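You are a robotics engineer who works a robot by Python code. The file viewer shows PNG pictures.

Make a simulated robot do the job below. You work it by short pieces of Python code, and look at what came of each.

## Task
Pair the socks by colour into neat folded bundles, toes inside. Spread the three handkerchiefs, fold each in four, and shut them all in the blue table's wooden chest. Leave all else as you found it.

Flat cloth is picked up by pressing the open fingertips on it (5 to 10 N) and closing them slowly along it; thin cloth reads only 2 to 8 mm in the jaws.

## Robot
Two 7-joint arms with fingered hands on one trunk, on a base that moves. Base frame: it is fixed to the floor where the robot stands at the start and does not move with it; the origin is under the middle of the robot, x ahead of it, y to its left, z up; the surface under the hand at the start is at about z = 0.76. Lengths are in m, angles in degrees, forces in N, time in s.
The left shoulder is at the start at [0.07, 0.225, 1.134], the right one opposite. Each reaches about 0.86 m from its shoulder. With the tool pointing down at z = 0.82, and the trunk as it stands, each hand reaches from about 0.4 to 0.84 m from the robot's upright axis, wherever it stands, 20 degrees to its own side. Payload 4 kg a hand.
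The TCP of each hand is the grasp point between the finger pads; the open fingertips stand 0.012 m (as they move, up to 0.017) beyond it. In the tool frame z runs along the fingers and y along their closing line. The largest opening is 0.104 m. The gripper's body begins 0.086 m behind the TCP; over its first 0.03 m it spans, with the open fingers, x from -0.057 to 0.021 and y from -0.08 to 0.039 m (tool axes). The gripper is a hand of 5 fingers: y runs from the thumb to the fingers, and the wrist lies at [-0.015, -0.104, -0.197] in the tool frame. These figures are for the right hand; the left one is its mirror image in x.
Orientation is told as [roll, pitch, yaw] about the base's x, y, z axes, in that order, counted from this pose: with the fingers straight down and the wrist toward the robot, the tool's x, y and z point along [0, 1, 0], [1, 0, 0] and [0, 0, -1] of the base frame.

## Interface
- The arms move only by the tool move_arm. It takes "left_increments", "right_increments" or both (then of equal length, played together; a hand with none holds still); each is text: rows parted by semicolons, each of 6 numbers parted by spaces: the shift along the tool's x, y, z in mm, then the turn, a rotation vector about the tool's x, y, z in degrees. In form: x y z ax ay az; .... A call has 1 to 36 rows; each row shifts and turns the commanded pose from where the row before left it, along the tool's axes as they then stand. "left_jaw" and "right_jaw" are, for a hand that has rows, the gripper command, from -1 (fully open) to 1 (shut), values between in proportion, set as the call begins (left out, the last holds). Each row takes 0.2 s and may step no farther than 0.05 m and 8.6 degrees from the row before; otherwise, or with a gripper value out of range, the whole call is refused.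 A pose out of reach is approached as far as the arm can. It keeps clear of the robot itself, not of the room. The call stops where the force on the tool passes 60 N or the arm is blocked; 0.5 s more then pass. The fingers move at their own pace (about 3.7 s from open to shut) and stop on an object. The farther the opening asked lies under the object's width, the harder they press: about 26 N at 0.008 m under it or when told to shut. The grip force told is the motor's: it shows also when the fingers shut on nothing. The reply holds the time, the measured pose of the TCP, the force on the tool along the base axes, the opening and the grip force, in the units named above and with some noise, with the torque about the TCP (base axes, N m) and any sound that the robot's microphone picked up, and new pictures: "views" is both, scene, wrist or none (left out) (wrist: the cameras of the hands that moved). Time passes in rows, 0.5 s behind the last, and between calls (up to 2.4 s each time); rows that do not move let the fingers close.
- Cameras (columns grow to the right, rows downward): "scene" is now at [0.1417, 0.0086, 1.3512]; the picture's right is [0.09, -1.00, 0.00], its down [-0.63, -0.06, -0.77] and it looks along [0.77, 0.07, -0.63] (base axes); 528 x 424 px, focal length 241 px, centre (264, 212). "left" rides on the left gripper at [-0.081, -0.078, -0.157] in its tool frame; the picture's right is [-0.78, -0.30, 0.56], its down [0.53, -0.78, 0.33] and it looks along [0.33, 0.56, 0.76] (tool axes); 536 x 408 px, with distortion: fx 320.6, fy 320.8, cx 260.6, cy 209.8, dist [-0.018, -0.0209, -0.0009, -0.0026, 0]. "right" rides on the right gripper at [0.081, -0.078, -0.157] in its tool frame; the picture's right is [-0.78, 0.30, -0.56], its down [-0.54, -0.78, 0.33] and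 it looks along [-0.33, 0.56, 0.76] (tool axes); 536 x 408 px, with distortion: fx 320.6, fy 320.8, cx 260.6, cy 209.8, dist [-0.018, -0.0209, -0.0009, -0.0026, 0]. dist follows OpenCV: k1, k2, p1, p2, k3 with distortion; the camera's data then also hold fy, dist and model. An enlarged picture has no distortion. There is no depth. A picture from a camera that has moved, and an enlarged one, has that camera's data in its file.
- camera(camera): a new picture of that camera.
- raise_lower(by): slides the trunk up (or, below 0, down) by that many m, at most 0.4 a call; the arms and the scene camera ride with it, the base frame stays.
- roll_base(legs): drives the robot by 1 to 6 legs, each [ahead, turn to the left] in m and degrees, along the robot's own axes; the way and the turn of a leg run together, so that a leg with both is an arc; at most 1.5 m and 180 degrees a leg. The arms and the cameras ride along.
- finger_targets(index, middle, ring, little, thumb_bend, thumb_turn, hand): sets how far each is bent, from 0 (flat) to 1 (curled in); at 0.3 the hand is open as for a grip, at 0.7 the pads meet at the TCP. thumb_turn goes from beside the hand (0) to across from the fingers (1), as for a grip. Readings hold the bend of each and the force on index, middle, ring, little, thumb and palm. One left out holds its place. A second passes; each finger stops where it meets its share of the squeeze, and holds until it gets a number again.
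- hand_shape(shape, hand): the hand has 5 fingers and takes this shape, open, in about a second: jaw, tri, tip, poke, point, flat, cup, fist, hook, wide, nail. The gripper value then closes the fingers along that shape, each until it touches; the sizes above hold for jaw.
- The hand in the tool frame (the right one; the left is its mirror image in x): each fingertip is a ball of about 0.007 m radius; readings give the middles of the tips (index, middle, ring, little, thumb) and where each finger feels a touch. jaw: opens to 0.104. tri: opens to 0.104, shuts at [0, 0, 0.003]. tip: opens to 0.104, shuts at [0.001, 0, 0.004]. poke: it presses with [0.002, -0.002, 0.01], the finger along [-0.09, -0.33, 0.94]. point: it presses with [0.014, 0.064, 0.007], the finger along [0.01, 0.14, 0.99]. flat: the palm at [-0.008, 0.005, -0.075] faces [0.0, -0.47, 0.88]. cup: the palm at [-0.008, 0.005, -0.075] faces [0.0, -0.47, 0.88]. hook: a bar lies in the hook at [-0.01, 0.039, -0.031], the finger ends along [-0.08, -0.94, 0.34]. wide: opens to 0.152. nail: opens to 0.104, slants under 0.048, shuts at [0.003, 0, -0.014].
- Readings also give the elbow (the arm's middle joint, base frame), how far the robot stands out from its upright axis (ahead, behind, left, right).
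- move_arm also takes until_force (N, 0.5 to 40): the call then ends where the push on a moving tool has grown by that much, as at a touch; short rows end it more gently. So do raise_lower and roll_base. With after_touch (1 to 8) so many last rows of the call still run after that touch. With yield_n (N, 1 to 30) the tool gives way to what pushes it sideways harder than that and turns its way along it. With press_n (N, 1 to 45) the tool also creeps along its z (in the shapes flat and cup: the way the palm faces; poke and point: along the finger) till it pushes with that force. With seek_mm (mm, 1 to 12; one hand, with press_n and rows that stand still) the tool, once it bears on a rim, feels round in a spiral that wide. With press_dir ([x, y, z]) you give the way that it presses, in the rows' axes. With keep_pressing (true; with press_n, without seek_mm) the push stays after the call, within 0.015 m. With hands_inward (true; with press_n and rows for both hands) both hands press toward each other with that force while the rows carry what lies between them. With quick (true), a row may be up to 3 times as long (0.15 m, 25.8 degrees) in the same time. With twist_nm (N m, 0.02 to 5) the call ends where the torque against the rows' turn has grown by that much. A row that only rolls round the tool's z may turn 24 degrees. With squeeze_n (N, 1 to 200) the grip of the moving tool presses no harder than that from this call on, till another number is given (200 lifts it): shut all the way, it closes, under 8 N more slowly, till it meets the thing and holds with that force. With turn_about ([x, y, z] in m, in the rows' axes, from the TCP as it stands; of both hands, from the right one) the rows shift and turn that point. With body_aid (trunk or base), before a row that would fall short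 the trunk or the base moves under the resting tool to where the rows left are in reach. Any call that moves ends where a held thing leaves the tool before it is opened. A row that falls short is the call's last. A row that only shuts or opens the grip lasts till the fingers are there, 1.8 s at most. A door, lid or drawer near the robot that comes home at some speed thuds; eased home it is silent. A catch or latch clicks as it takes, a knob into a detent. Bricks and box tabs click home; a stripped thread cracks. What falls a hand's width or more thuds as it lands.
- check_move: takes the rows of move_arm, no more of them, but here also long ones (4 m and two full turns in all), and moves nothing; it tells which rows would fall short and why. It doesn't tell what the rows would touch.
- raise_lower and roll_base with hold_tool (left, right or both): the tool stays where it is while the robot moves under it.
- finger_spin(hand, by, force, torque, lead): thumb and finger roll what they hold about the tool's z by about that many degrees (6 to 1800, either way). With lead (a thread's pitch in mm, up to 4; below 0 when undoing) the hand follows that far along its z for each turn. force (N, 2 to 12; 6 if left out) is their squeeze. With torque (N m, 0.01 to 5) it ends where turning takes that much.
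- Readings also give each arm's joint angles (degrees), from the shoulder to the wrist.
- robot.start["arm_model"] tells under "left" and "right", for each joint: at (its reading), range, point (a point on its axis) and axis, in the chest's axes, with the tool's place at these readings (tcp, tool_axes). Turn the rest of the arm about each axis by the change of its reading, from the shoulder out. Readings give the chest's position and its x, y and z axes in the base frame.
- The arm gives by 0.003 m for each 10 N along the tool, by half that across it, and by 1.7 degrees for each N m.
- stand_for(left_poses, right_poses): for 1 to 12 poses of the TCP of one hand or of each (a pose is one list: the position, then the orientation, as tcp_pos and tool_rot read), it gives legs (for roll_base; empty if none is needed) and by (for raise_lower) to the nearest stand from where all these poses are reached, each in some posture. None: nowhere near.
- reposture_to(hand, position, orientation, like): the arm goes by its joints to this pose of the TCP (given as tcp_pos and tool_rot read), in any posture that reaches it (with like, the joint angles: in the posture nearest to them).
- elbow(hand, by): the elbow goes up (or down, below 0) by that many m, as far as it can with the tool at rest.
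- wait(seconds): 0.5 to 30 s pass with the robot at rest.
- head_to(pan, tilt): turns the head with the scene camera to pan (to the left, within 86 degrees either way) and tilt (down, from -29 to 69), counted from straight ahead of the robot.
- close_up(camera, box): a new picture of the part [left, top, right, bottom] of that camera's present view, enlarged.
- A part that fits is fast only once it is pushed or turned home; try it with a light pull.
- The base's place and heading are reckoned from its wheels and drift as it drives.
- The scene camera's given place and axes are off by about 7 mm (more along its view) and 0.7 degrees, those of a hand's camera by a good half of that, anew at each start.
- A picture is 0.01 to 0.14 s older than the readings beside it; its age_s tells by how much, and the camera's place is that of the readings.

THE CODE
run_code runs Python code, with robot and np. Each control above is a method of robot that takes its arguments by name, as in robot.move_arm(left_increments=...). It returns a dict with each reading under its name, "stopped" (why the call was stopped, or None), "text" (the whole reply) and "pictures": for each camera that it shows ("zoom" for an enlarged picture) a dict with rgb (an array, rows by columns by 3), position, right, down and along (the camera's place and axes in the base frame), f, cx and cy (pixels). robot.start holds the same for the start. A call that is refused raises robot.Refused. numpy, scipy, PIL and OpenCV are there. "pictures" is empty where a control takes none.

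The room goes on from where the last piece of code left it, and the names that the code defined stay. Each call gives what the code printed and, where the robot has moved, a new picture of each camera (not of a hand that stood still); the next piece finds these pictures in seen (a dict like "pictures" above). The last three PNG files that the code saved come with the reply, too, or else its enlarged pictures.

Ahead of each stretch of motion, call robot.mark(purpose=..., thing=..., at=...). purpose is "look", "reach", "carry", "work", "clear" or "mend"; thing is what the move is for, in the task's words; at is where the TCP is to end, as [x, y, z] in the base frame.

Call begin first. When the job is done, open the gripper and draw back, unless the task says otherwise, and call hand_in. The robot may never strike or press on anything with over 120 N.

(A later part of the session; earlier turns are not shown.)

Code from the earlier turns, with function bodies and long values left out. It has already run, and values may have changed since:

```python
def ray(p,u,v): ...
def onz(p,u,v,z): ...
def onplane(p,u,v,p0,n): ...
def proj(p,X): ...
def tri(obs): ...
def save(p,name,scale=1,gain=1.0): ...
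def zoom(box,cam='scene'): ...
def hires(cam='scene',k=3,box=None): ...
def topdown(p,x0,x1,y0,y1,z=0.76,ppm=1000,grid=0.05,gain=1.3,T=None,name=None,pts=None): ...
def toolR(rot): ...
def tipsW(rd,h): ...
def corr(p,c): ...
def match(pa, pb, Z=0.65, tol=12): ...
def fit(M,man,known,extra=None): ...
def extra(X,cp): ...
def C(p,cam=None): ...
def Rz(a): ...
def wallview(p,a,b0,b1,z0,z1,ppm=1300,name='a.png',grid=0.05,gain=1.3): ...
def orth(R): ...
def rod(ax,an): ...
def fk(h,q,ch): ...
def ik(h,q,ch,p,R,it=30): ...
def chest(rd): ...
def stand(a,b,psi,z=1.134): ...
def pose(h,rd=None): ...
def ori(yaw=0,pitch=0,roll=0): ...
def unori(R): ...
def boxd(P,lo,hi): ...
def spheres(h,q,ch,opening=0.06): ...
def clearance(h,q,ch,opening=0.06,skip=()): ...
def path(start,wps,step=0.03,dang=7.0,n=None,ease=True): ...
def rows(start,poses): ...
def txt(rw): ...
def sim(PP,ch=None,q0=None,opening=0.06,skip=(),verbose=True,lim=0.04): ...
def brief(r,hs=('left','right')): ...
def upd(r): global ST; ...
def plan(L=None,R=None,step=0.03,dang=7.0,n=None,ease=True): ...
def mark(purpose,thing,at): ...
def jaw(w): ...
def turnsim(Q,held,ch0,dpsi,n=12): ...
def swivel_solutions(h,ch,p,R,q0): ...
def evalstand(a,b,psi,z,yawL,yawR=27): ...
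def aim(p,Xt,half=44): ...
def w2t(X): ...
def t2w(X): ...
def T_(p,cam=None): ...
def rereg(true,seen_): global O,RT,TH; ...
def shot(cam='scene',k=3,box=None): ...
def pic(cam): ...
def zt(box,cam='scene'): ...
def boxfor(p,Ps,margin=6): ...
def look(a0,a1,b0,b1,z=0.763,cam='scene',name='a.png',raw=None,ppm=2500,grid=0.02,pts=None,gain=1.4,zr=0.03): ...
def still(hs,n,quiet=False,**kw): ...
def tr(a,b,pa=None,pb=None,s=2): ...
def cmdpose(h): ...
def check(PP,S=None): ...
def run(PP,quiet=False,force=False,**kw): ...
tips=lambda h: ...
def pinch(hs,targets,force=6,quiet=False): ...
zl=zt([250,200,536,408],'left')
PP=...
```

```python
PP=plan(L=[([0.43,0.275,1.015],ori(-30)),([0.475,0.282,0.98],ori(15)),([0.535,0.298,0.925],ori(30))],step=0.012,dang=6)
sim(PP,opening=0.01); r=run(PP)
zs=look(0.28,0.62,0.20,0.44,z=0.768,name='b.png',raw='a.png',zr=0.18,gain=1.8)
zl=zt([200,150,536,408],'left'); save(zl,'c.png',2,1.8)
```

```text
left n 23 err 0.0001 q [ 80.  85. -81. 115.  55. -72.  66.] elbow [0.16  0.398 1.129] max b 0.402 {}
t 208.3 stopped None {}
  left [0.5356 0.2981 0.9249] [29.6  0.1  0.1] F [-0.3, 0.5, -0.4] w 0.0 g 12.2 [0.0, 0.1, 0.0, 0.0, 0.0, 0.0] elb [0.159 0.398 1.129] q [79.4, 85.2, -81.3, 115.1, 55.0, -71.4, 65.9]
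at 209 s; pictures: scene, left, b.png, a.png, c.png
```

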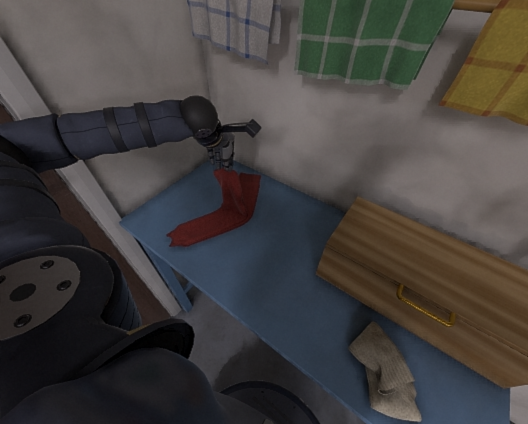

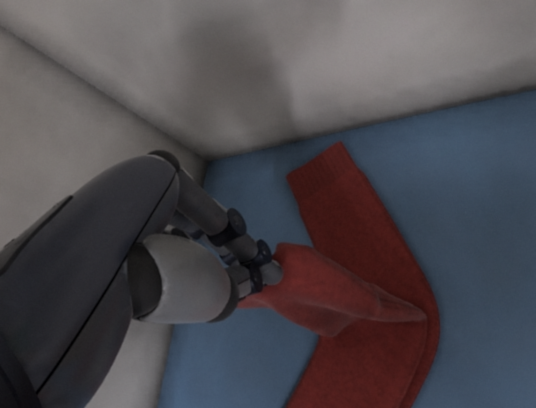

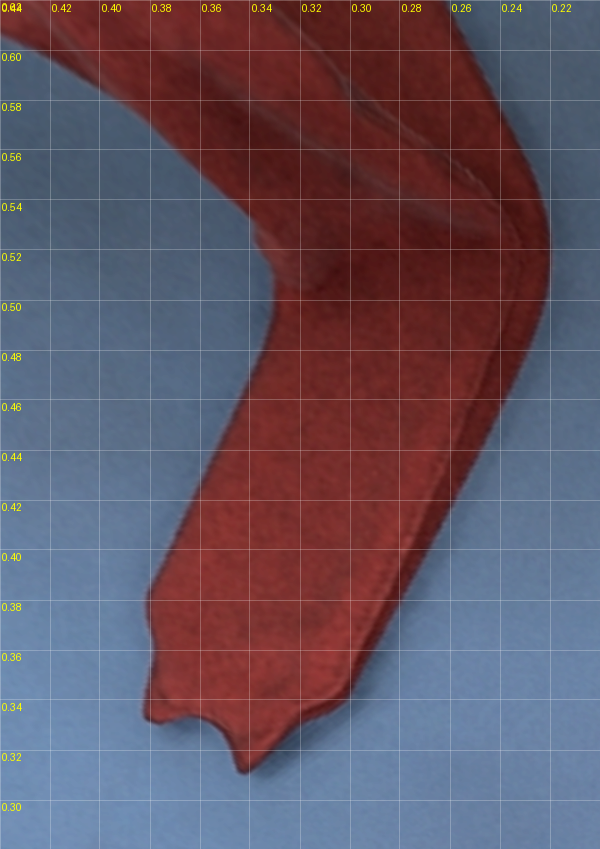

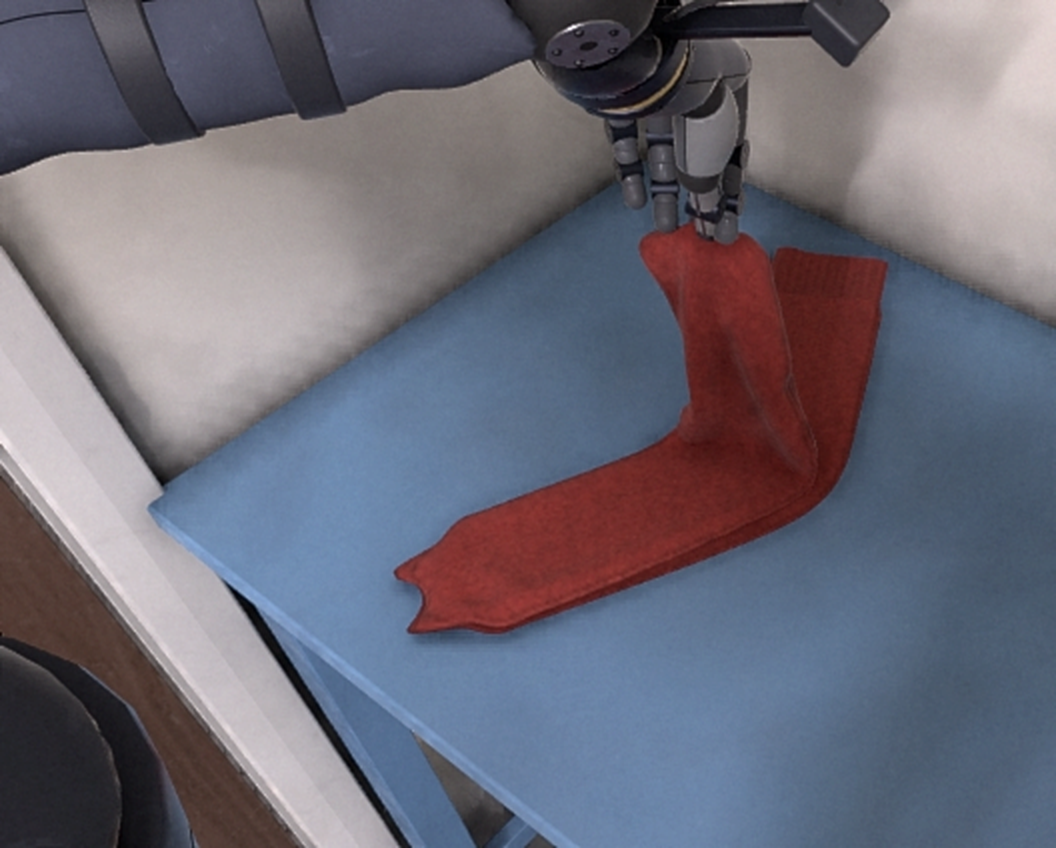

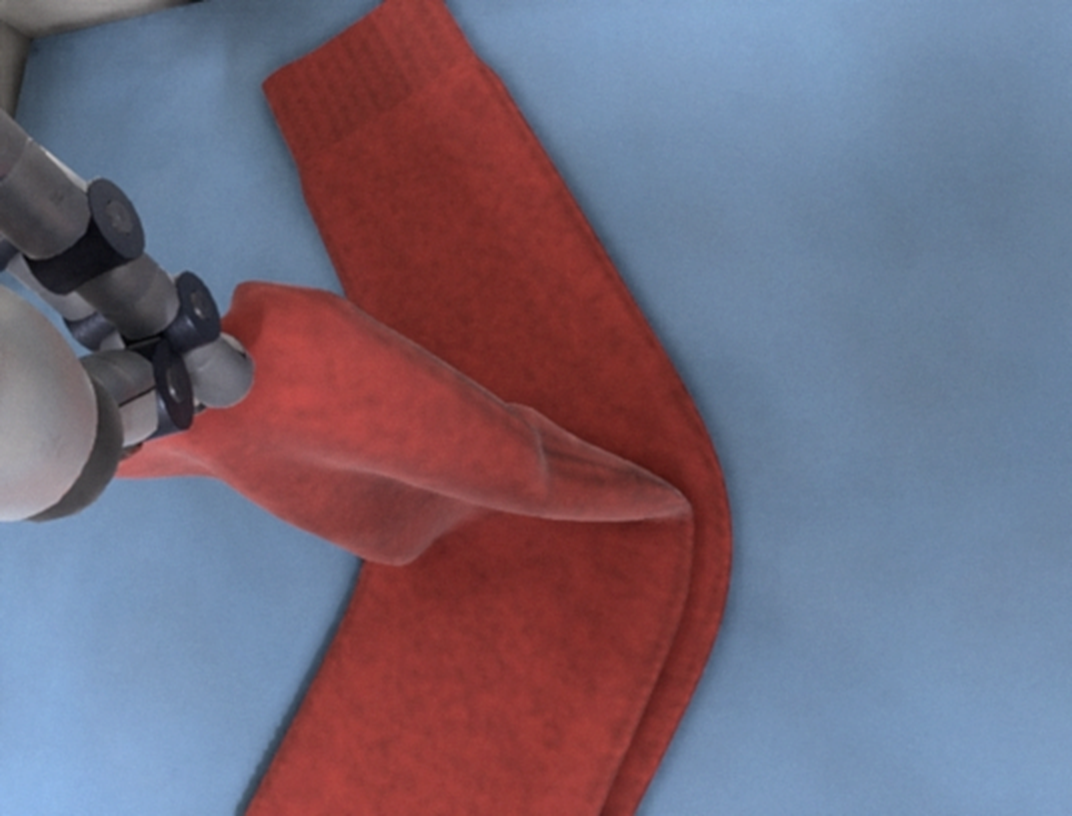

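```python
PP=plan(L=[([0.59,0.315,0.885],ori(25,18)),([0.645,0.333,0.835],ori(20,40))],step=0.012,dang=5)
sim(PP,opening=0.01); r=run(PP)
zs=look(0.5,0.74,0.22,0.44,z=0.768,name=None,raw='a.png',zr=0.08,gain=1.8)
zl=zt([200,150,480,370],'left'); save(zl,'c.png',2,1.8)
```

```text
left n 14 err 0.0000 q [ 57.  75. -90.  98. -25. -47. 119.] elbow [0.201 0.384 1.077] max b 0.398 {'handle': (0.038, 'upper', 12)}
t 211.9 stopped None {}
  left [0.6452 0.3321 0.8352] [20.3 40.  -0.2] F [-2.4, -1.1, -1.0] w 0.0 g 11.8 [0.0, 0.0, 0.0, 0.0, 0.0, 0.0] elb [0.204 0.384 1.081] q [59.8, 74.6, -93.3, 98.5, -24.7, -47.9, 119.9]
at 212 s; pictures: scene, left, a.png, c.png
```

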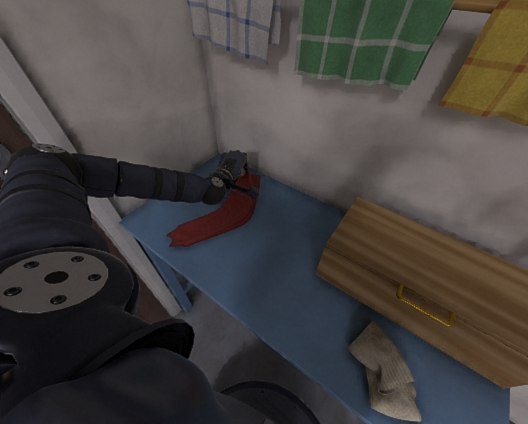

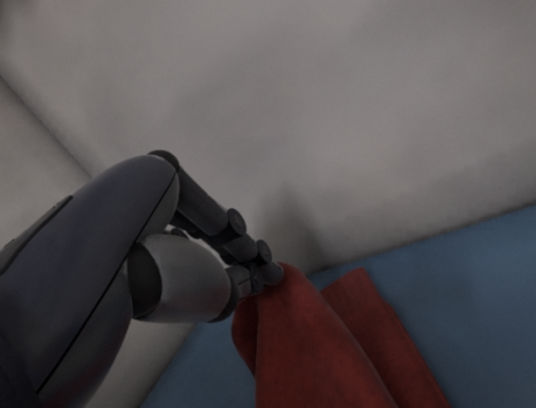

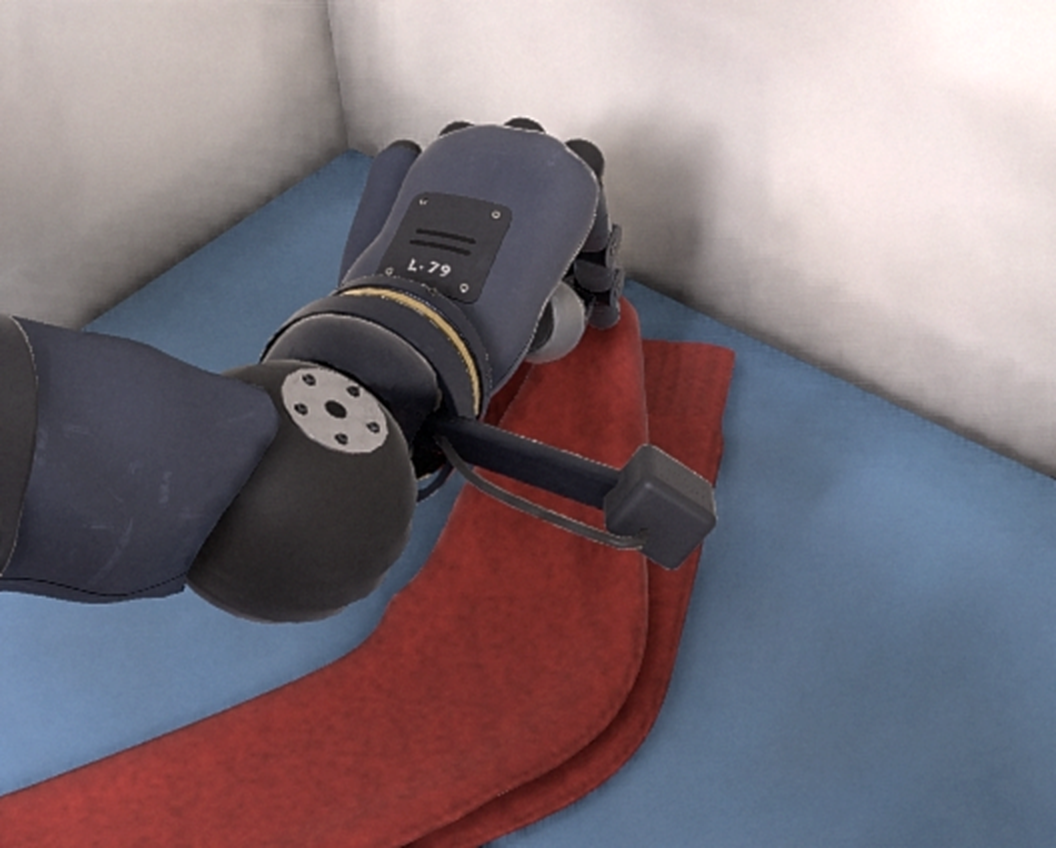

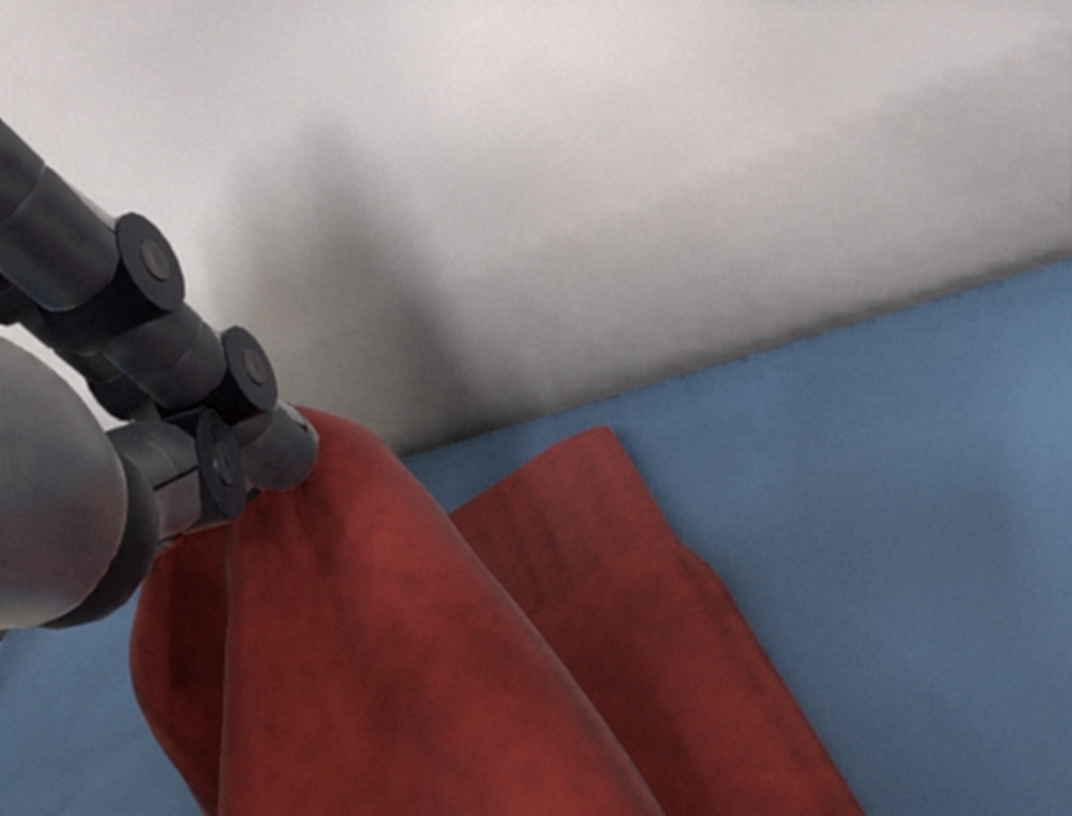

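```python
PP=plan(L=[([0.66,0.336,0.815],ori(18,40)),([0.658,0.335,0.792],ori(15,32))],step=0.008,dang=4)
sim(PP,opening=0.01); r=run(PP)
mark('clear','red sock',[0.55,0.33,0.85])
PP=plan(L=[([0.657,0.335,0.797],ori(15,32)),([0.655,0.335,0.806],ori(15,30))],n=4)
r=run(PP,left_jaw=jaw(0.03),squeeze_n=200,quiet=True)
PP=plan(L=[([0.635,0.335,0.835],ori(10,15)),([0.57,0.335,0.855],ori(0,-5))],step=0.025)
r=run(PP)
zs=look(0.28,0.74,0.20,0.44,z=0.768,name='b.png',raw='a.png',zr=0.03,gain=1.8,ppm=2000)
zl=zt([200,100,536,370],'left'); save(zl,'c.png',2,1.8)
```

```text
left n 8 err 0.0002 q [ 61.  71. -95.  89. -20. -35. 117.] elbow [0.22  0.377 1.074] max b 0.383 {'table': (0.031, 'thumb', 7)}
t 214.0 stopped None {}
  left [0.658  0.3345 0.7923] [15.  32.1 -0.4] F [-1.0, 1.2, 0.3] w 0.0 g 11.6 [0.0, 0.0, 0.0, 0.1, 0.1, 0.1] elb [0.218 0.377 1.073] q [60.0, 71.6, -94.0, 89.4, -20.8, -34.2, 117.5]
t 217.1 stopped None {}
  left [0.5695 0.3353 0.8552] [ 0.  -5.   0.1] F [0.9, 0.3, -1.2] w 0.03 g 0.0 [0.1, 0.0, 0.0, 0.0, 0.1, 0.1] elb [0.185 0.393 1.138] q [97.2, 80.6, -111.6, 92.6, 81.3, -44.5, 17.0]
at 217 s; pictures: scene, left, b.png, a.png, c.png
```

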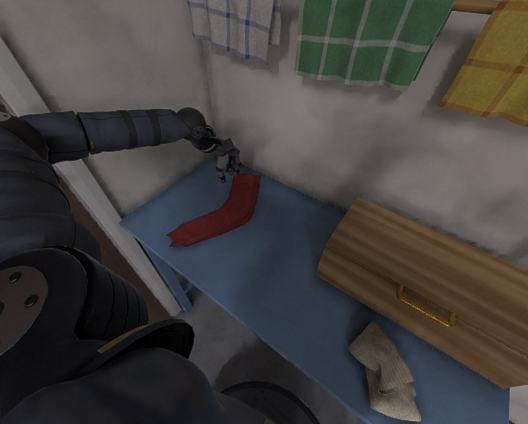

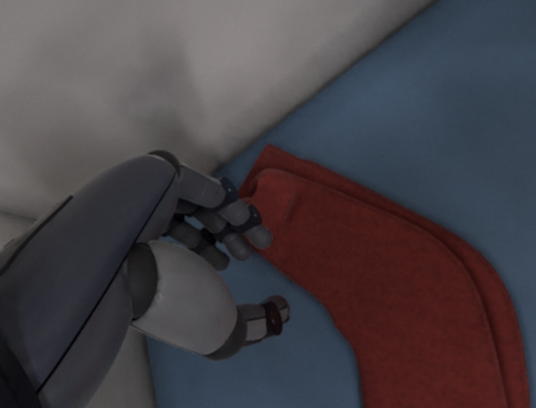

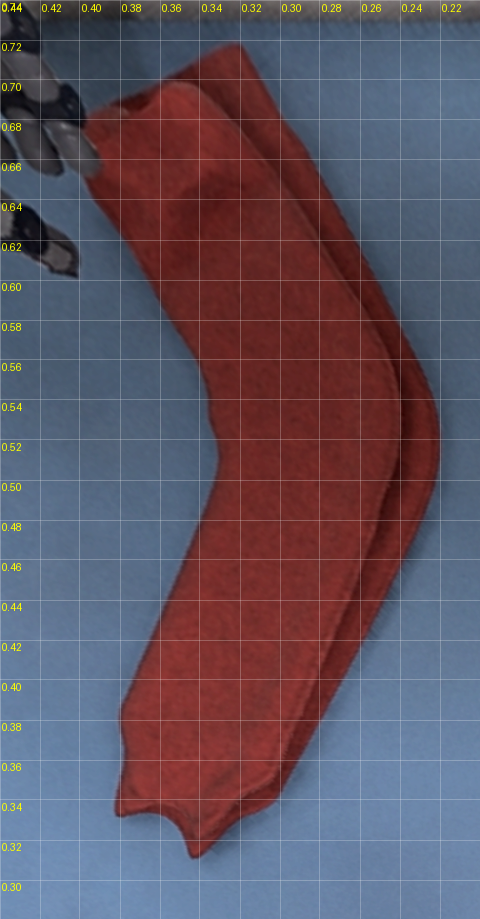

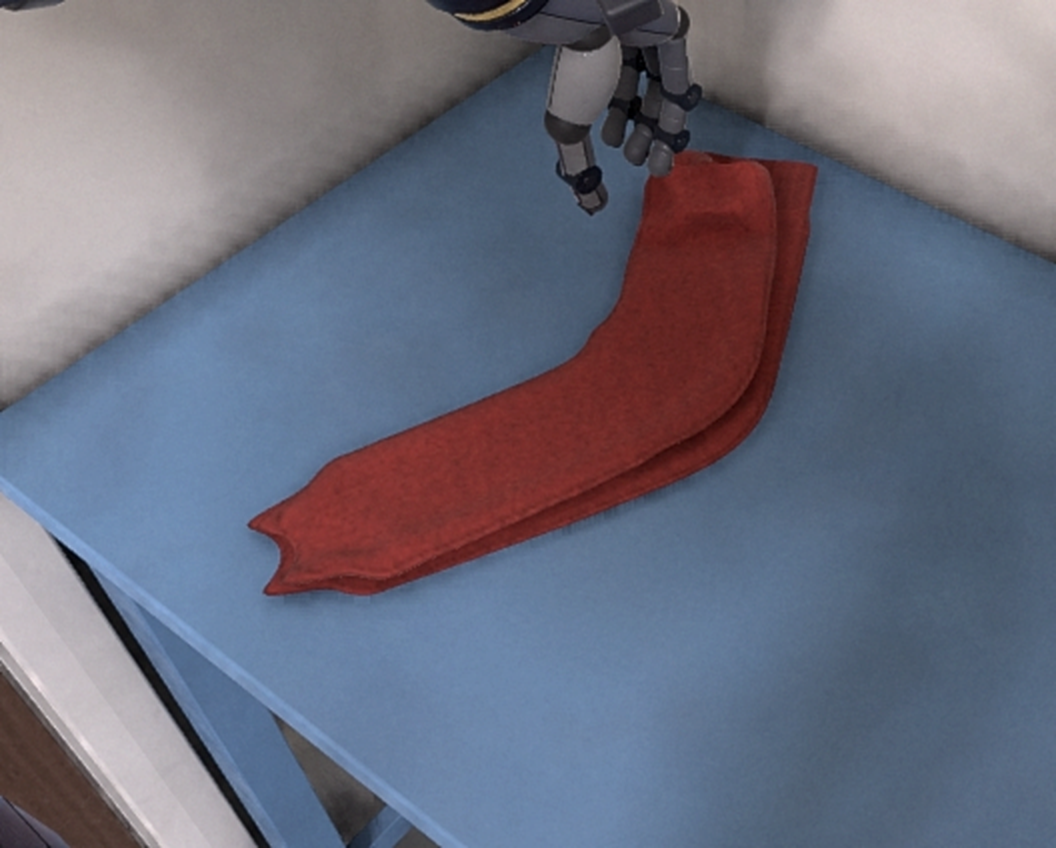

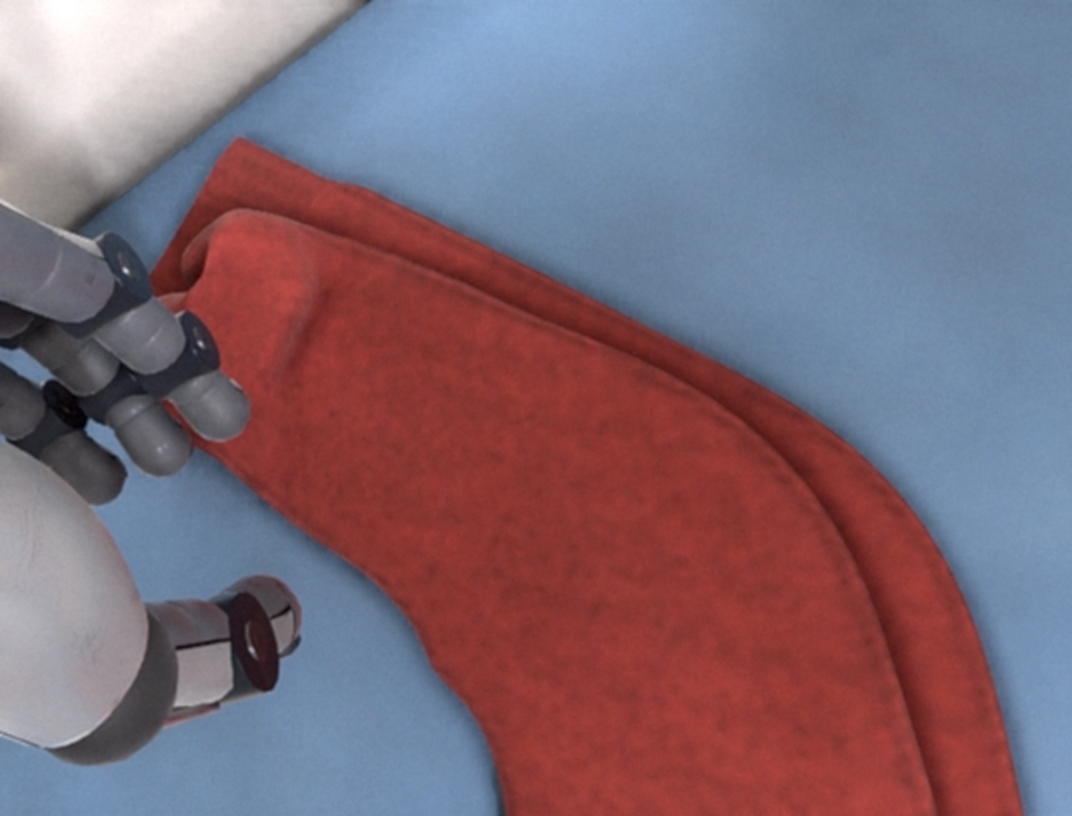

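```python
mark('reach','toes of the red pair',[0.35,0.352,0.775])
PP=plan(L=[([0.44,0.34,0.845],ori(-15,-2)),([0.36,0.35,0.815],ori(-25,0)),([0.35,0.352,0.79],ori(-25,0))],step=0.03)
sim(PP,opening=0.04); r=run(PP,left_jaw=jaw(0.04))
zl=look(0.29,0.42,0.28,0.42,z=0.767,cam='left',name='a.png',pts=tips('left'),ppm=4000,gain=1.8)
```

```text
left n 10 err 0.0000 q [  98.  118. -122.  110.  105.  -38.  -46.] elbow [-0.023  0.373  1.106] max b 0.402 {'handle': (0.027, 'fore', 9)}
t 219.6 stopped None {}
  left [0.3496 0.352  0.7904] [-24.9  -0.2   0. ] F [1.3, 0.1, -0.2] w 0.0388 g 0.1 [0.0, 0.0, 0.0, 0.0, 0.0, 0.1] elb [-0.027  0.369  1.096] q [101.6, 118.7, -123.4, 110.3, 102.7, -40.3, -44.8]
at 220 s; pictures: scene, left, a.png
```

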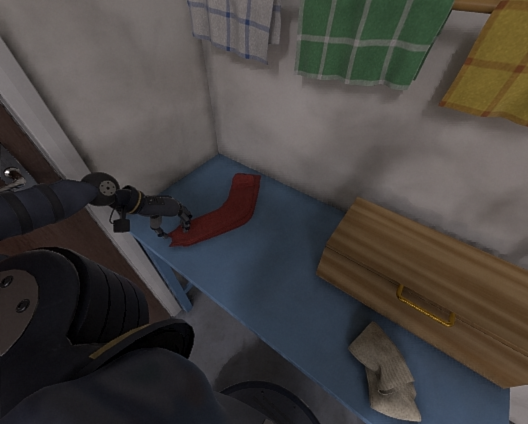

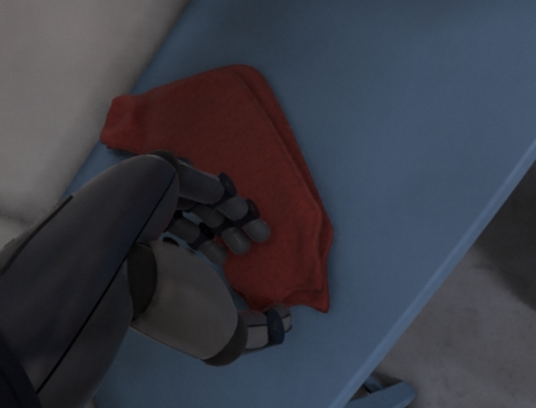

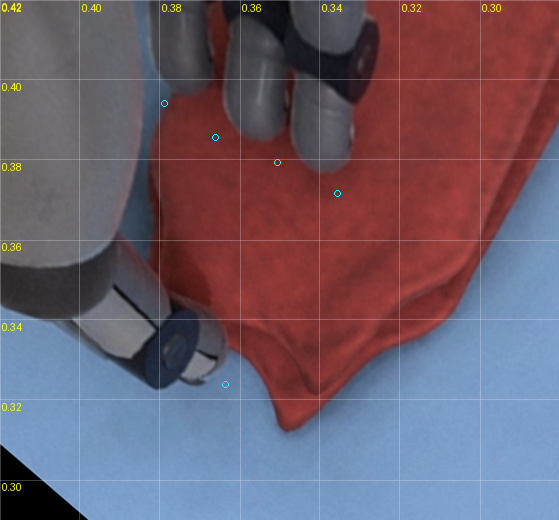

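```python
def pinch(hs,targets,force=6,quiet=False,sq=14):
    if isinstance(hs,str): hs=[hs]; targets=[targets]
    W={h:[(t[0],t[1])] for h,t in zip(hs,targets)}
    run(plan(L=W.get('left'),R=W.get('right'),step=0.012),quiet=True)
    still(hs,3,quiet=True,press_n=force)
    r=still(hs,1,quiet=quiet,press_n=force,squeeze_n=sq,**{h+'_jaw':1 for h in hs})
    for h in hs: print(h,r[h+'_fingertips'])
    return r
r=pinch('left',([0.353,0.351,0.7745],ori(-25)))
zl=zt([180,190,400,380],'left'); save(zl,'b.png',2,1.9)
mark('work','fold the toes of the red pair in',[0.505,0.305,0.80])
PP=plan(L=[([0.361,0.348,0.797],ori(-24,-3)),([0.40,0.335,0.842],ori(-17,-15)),([0.455,0.32,0.845],ori(-10,-32)),([0.488,0.311,0.815],ori(-8,-46))],step=0.014,dang=5)
sim(PP,opening=0.01); r=run(PP)
zs=look(0.36,0.72,0.2,0.42,z=0.77,name='a.png',raw='c.png',zr=0.06,ppm=2500,pts=[pose('left')[0]],gain=1.8)
```

```text
t 224.2 stopped None {}
  left [0.3534 0.3505 0.7745] [-25.    0.3  -0.2] F [0.3, -0.8, 6.2] w 0.0 g 13.5 [0.1, 0.0, 0.0, 0.1, 0.0, 0.0] elb [-0.018  0.373  1.094] q [102.6, 117.1, -127.3, 108.5, 104.1, -37.3, -46.7]
left [[-0.007, 0.0015, 0.0046], [0.0109, 0.0027, 0.0041], [0.028, -0.0001, -0.0008], [0.0428, 0.002, -0.0128], [0.0024, -0.0058, 0.0026]]
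left n 15 err 0.0002 q [  91.   65. -111.   78.   96.  -79.    4.] elbow [0.269 0.36  1.131] max b 0.402 {'handle': (0.029, 'fore', 0), 'table': (0.039, 'thumb', 0)}
t 228.2 stopped None {}
  left [0.4858 0.3092 0.8147] [ -7.9 -46.    0.3] F [2.3, -0.6, 0.3] w 0.0 g 14.4 [0.0, 0.1, 0.1, 0.0, 0.0, 0.0] elb [0.268 0.362 1.131] q [90.9, 65.1, -111.2, 79.0, 95.0, -79.1, 5.2]
at 228 s; pictures: scene, left, b.png, a.png, c.png
```

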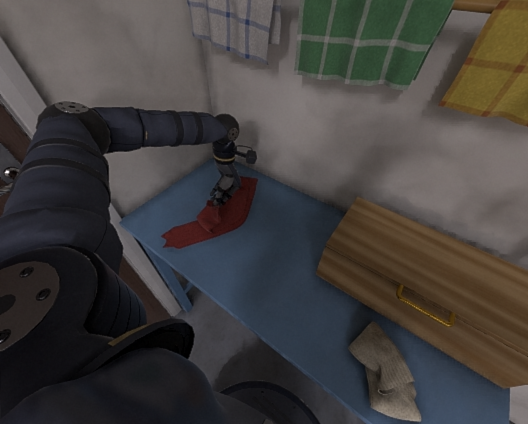

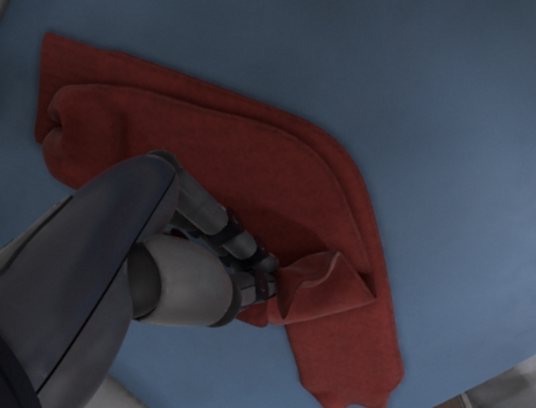

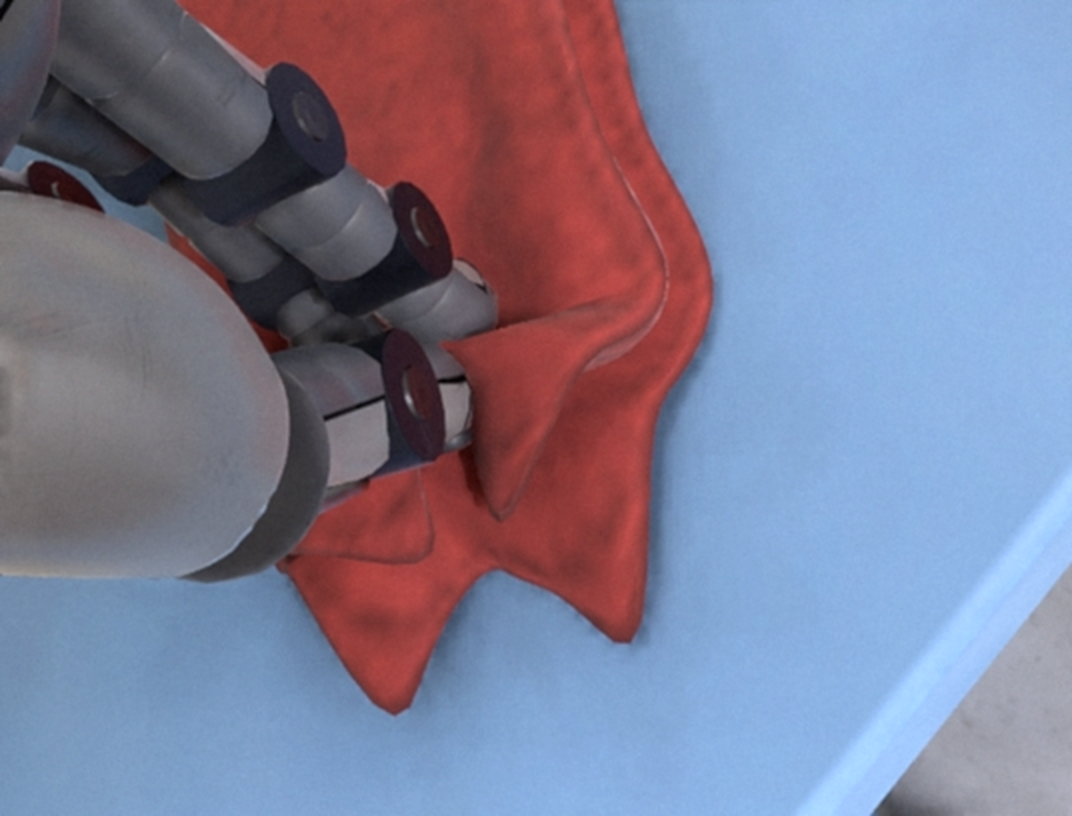

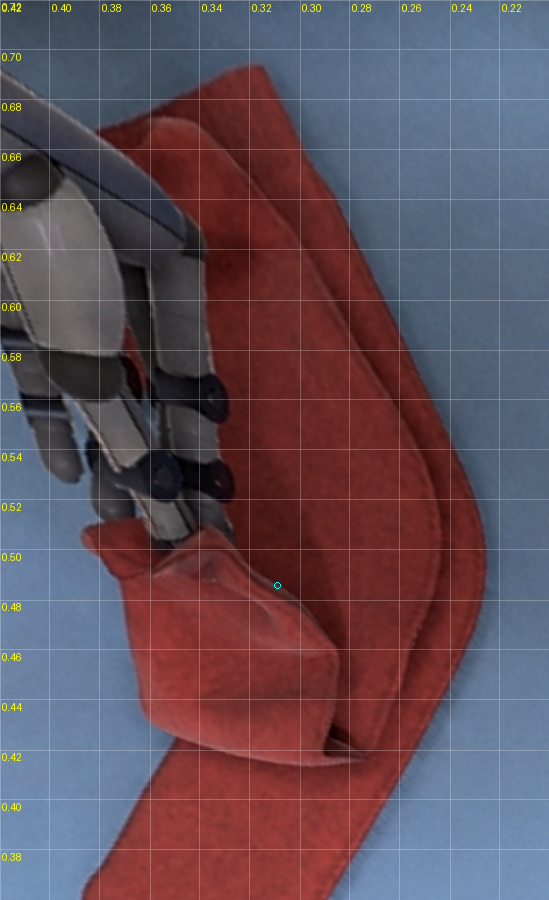

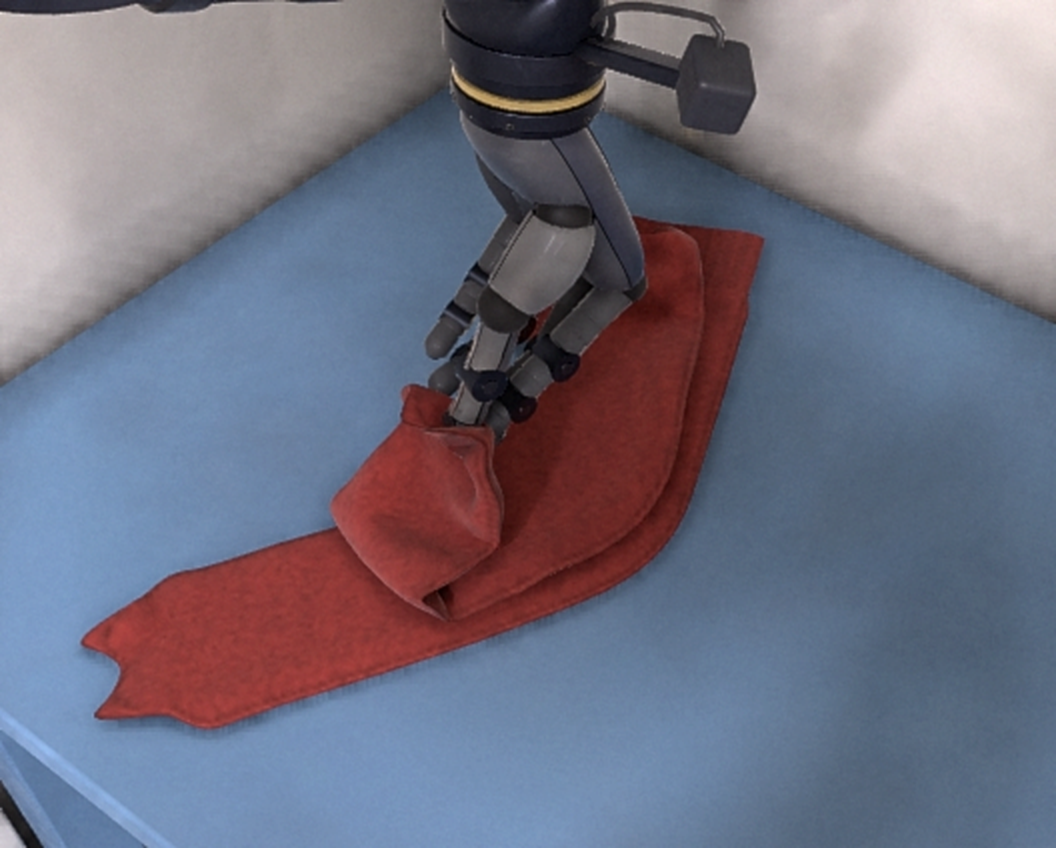

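```python
PP=plan(L=[([0.493,0.301,0.796],ori(-10,-52))],step=0.01,dang=4)
r=run(PP,quiet=True)
PP=plan(L=[([0.497,0.301,0.80],ori(-10,-52)),([0.508,0.30,0.808],ori(-10,-52))],n=5)
r=run(PP,left_jaw=jaw(0.036),quiet=True)
mark('reach','toe of the lower red sock',[0.33,0.355,0.775])
PP=plan(L=[([0.505,0.302,0.835],ori(-12,-42)),([0.42,0.33,0.84],ori(-20,-15)),([0.335,0.355,0.80],ori(-25,0))],step=0.025,dang=7)
sim(PP,opening=0.04); r=run(PP)
zs=look(0.28,0.72,0.2,0.42,z=0.77,name='a.png',raw='c.png',zr=0.03,ppm=2300,pts=tips('left'),gain=1.8)
zl=look(0.27,0.42,0.28,0.42,z=0.765,cam='left',name='b.png',pts=tips('left'),ppm=4000,gain=1.8)
```

```text
left n 11 err 0.0001 q [  97.  121. -119.  112.  106.  -40.  -47.] elbow [-0.04   0.365  1.108] max b 0.402 {'handle': (0.026, 'fore', 10)}
t 233.5 stopped None {}
  left [0.3356 0.3555 0.8001] [-25.4  -0.    0.4] F [-0.6, -0.3, -1.3] w 0.0376 g 0.0 [0.0, 0.0, 0.0, 0.1, 0.0, 0.0] elb [-0.041  0.364  1.103] q [98.3, 121.2, -119.6, 111.8, 104.7, -41.3, -47.4]
at 233 s; pictures: scene, left, a.png, c.png, b.png
```

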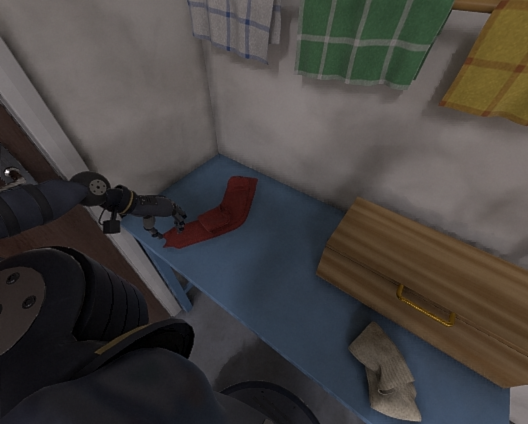

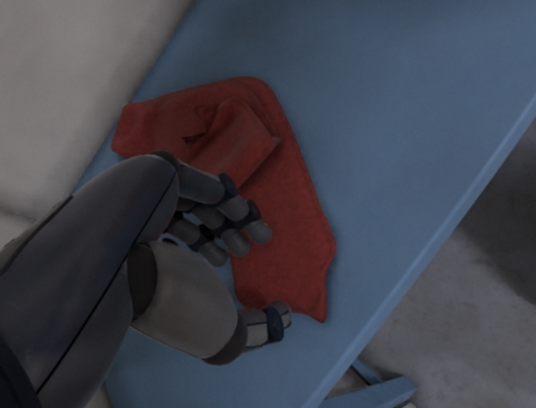

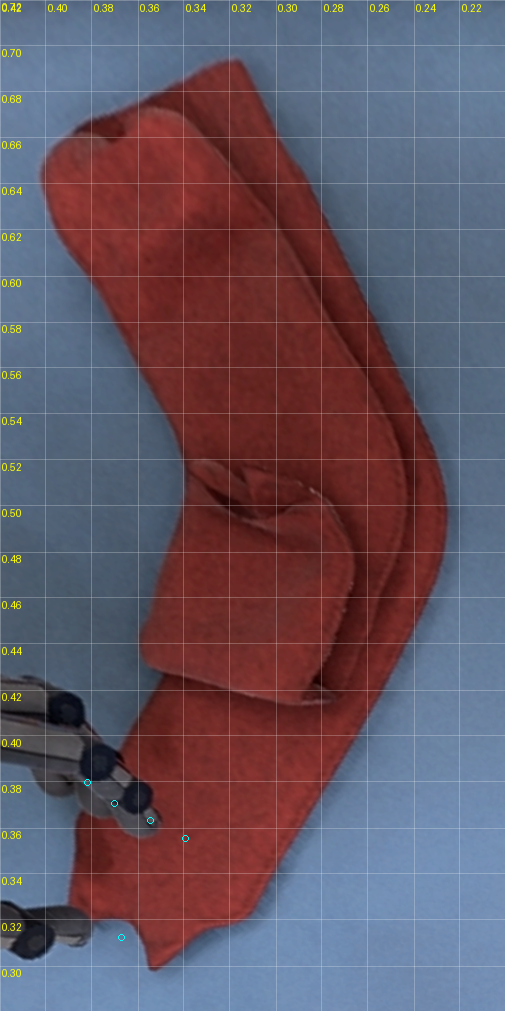

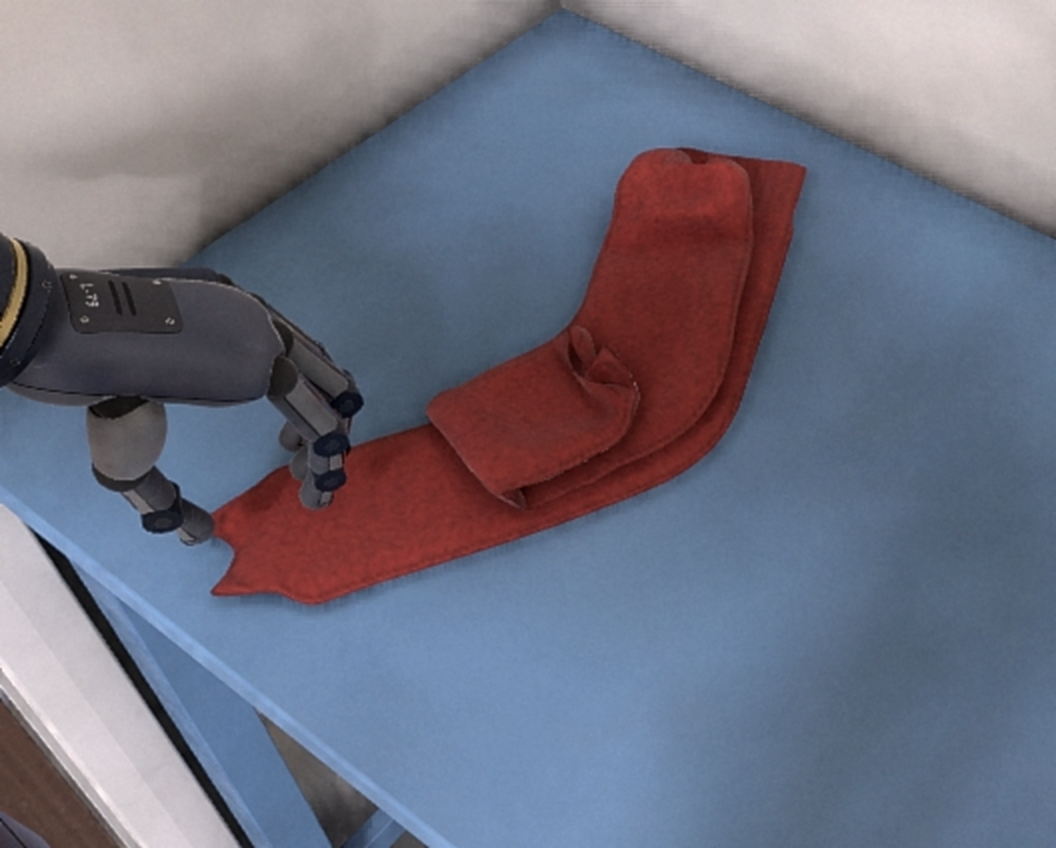

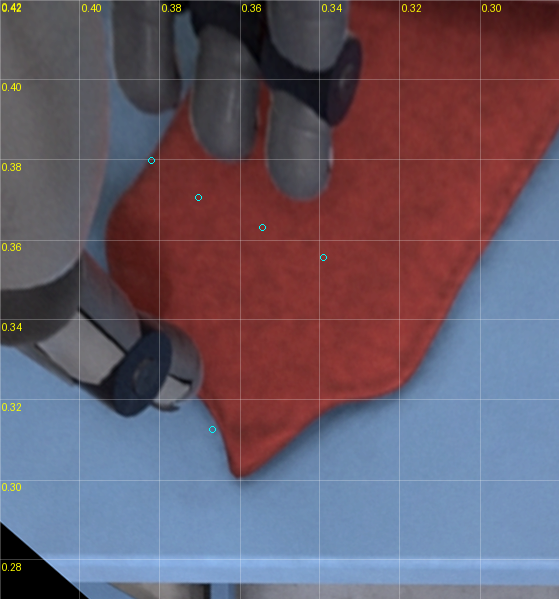

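```python
r=pinch('left',([0.351,0.356,0.7745],ori(-25)))
mark('work','fold the lower red toe in',[0.465,0.313,0.80])
PP=plan(L=[([0.357,0.354,0.797],ori(-24,-3)),([0.39,0.342,0.832],ori(-18,-15)),([0.435,0.325,0.832],ori(-12,-32)),([0.463,0.314,0.806],ori(-10,-48))],step=0.014,dang=5)
sim(PP,opening=0.01); r=run(PP)
zs=look(0.34,0.72,0.2,0.42,z=0.772,name='a.png',raw='c.png',zr=0.06,ppm=2500,pts=[pose('left')[0]],gain=1.8)
zl=zt([180,130,480,380],'left'); save(zl,'b.png',2,1.9)
```

```text
t 238.1 stopped None {}
  left [0.3523 0.3557 0.7734] [-24.9  -0.2   0.1] F [-0.2, -0.1, 5.7] w 0.0 g 14.2 [0.0, 0.0, 0.1, 0.0, 0.0, 0.0] elb [-0.015  0.376  1.102] q [99.7, 116.0, -125.9, 107.8, 105.7, -36.0, -47.7]
left [[-0.005, 0.0029, 0.0048], [0.0112, 0.0024, 0.0038], [0.0277, -0.0016, -0.0001], [0.0434, 0.0024, -0.0125], [0.0007, -0.0107, 0.005]]
left n 14 err 0.0002 q [  88.   68. -109.   82.   93.  -80.    4.] elbow [0.255 0.367 1.124] max b 0.401 {'handle': (0.025, 'fore', 0), 'table': (0.039, 'thumb', 0)}
t 241.7 stopped None {}
  left [0.463  0.3144 0.8056] [-10.3 -48.   -0.4] F [1.0, -1.0, -0.1] w 0.0 g 13.2 [0.0, 0.1, 0.0, 0.0, 0.0, 0.0] elb [0.256 0.368 1.125] q [87.8, 67.4, -109.0, 81.5, 93.4, -80.1, 3.8]
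at 243 s; pictures: scene, left, a.png, c.png, b.png
```

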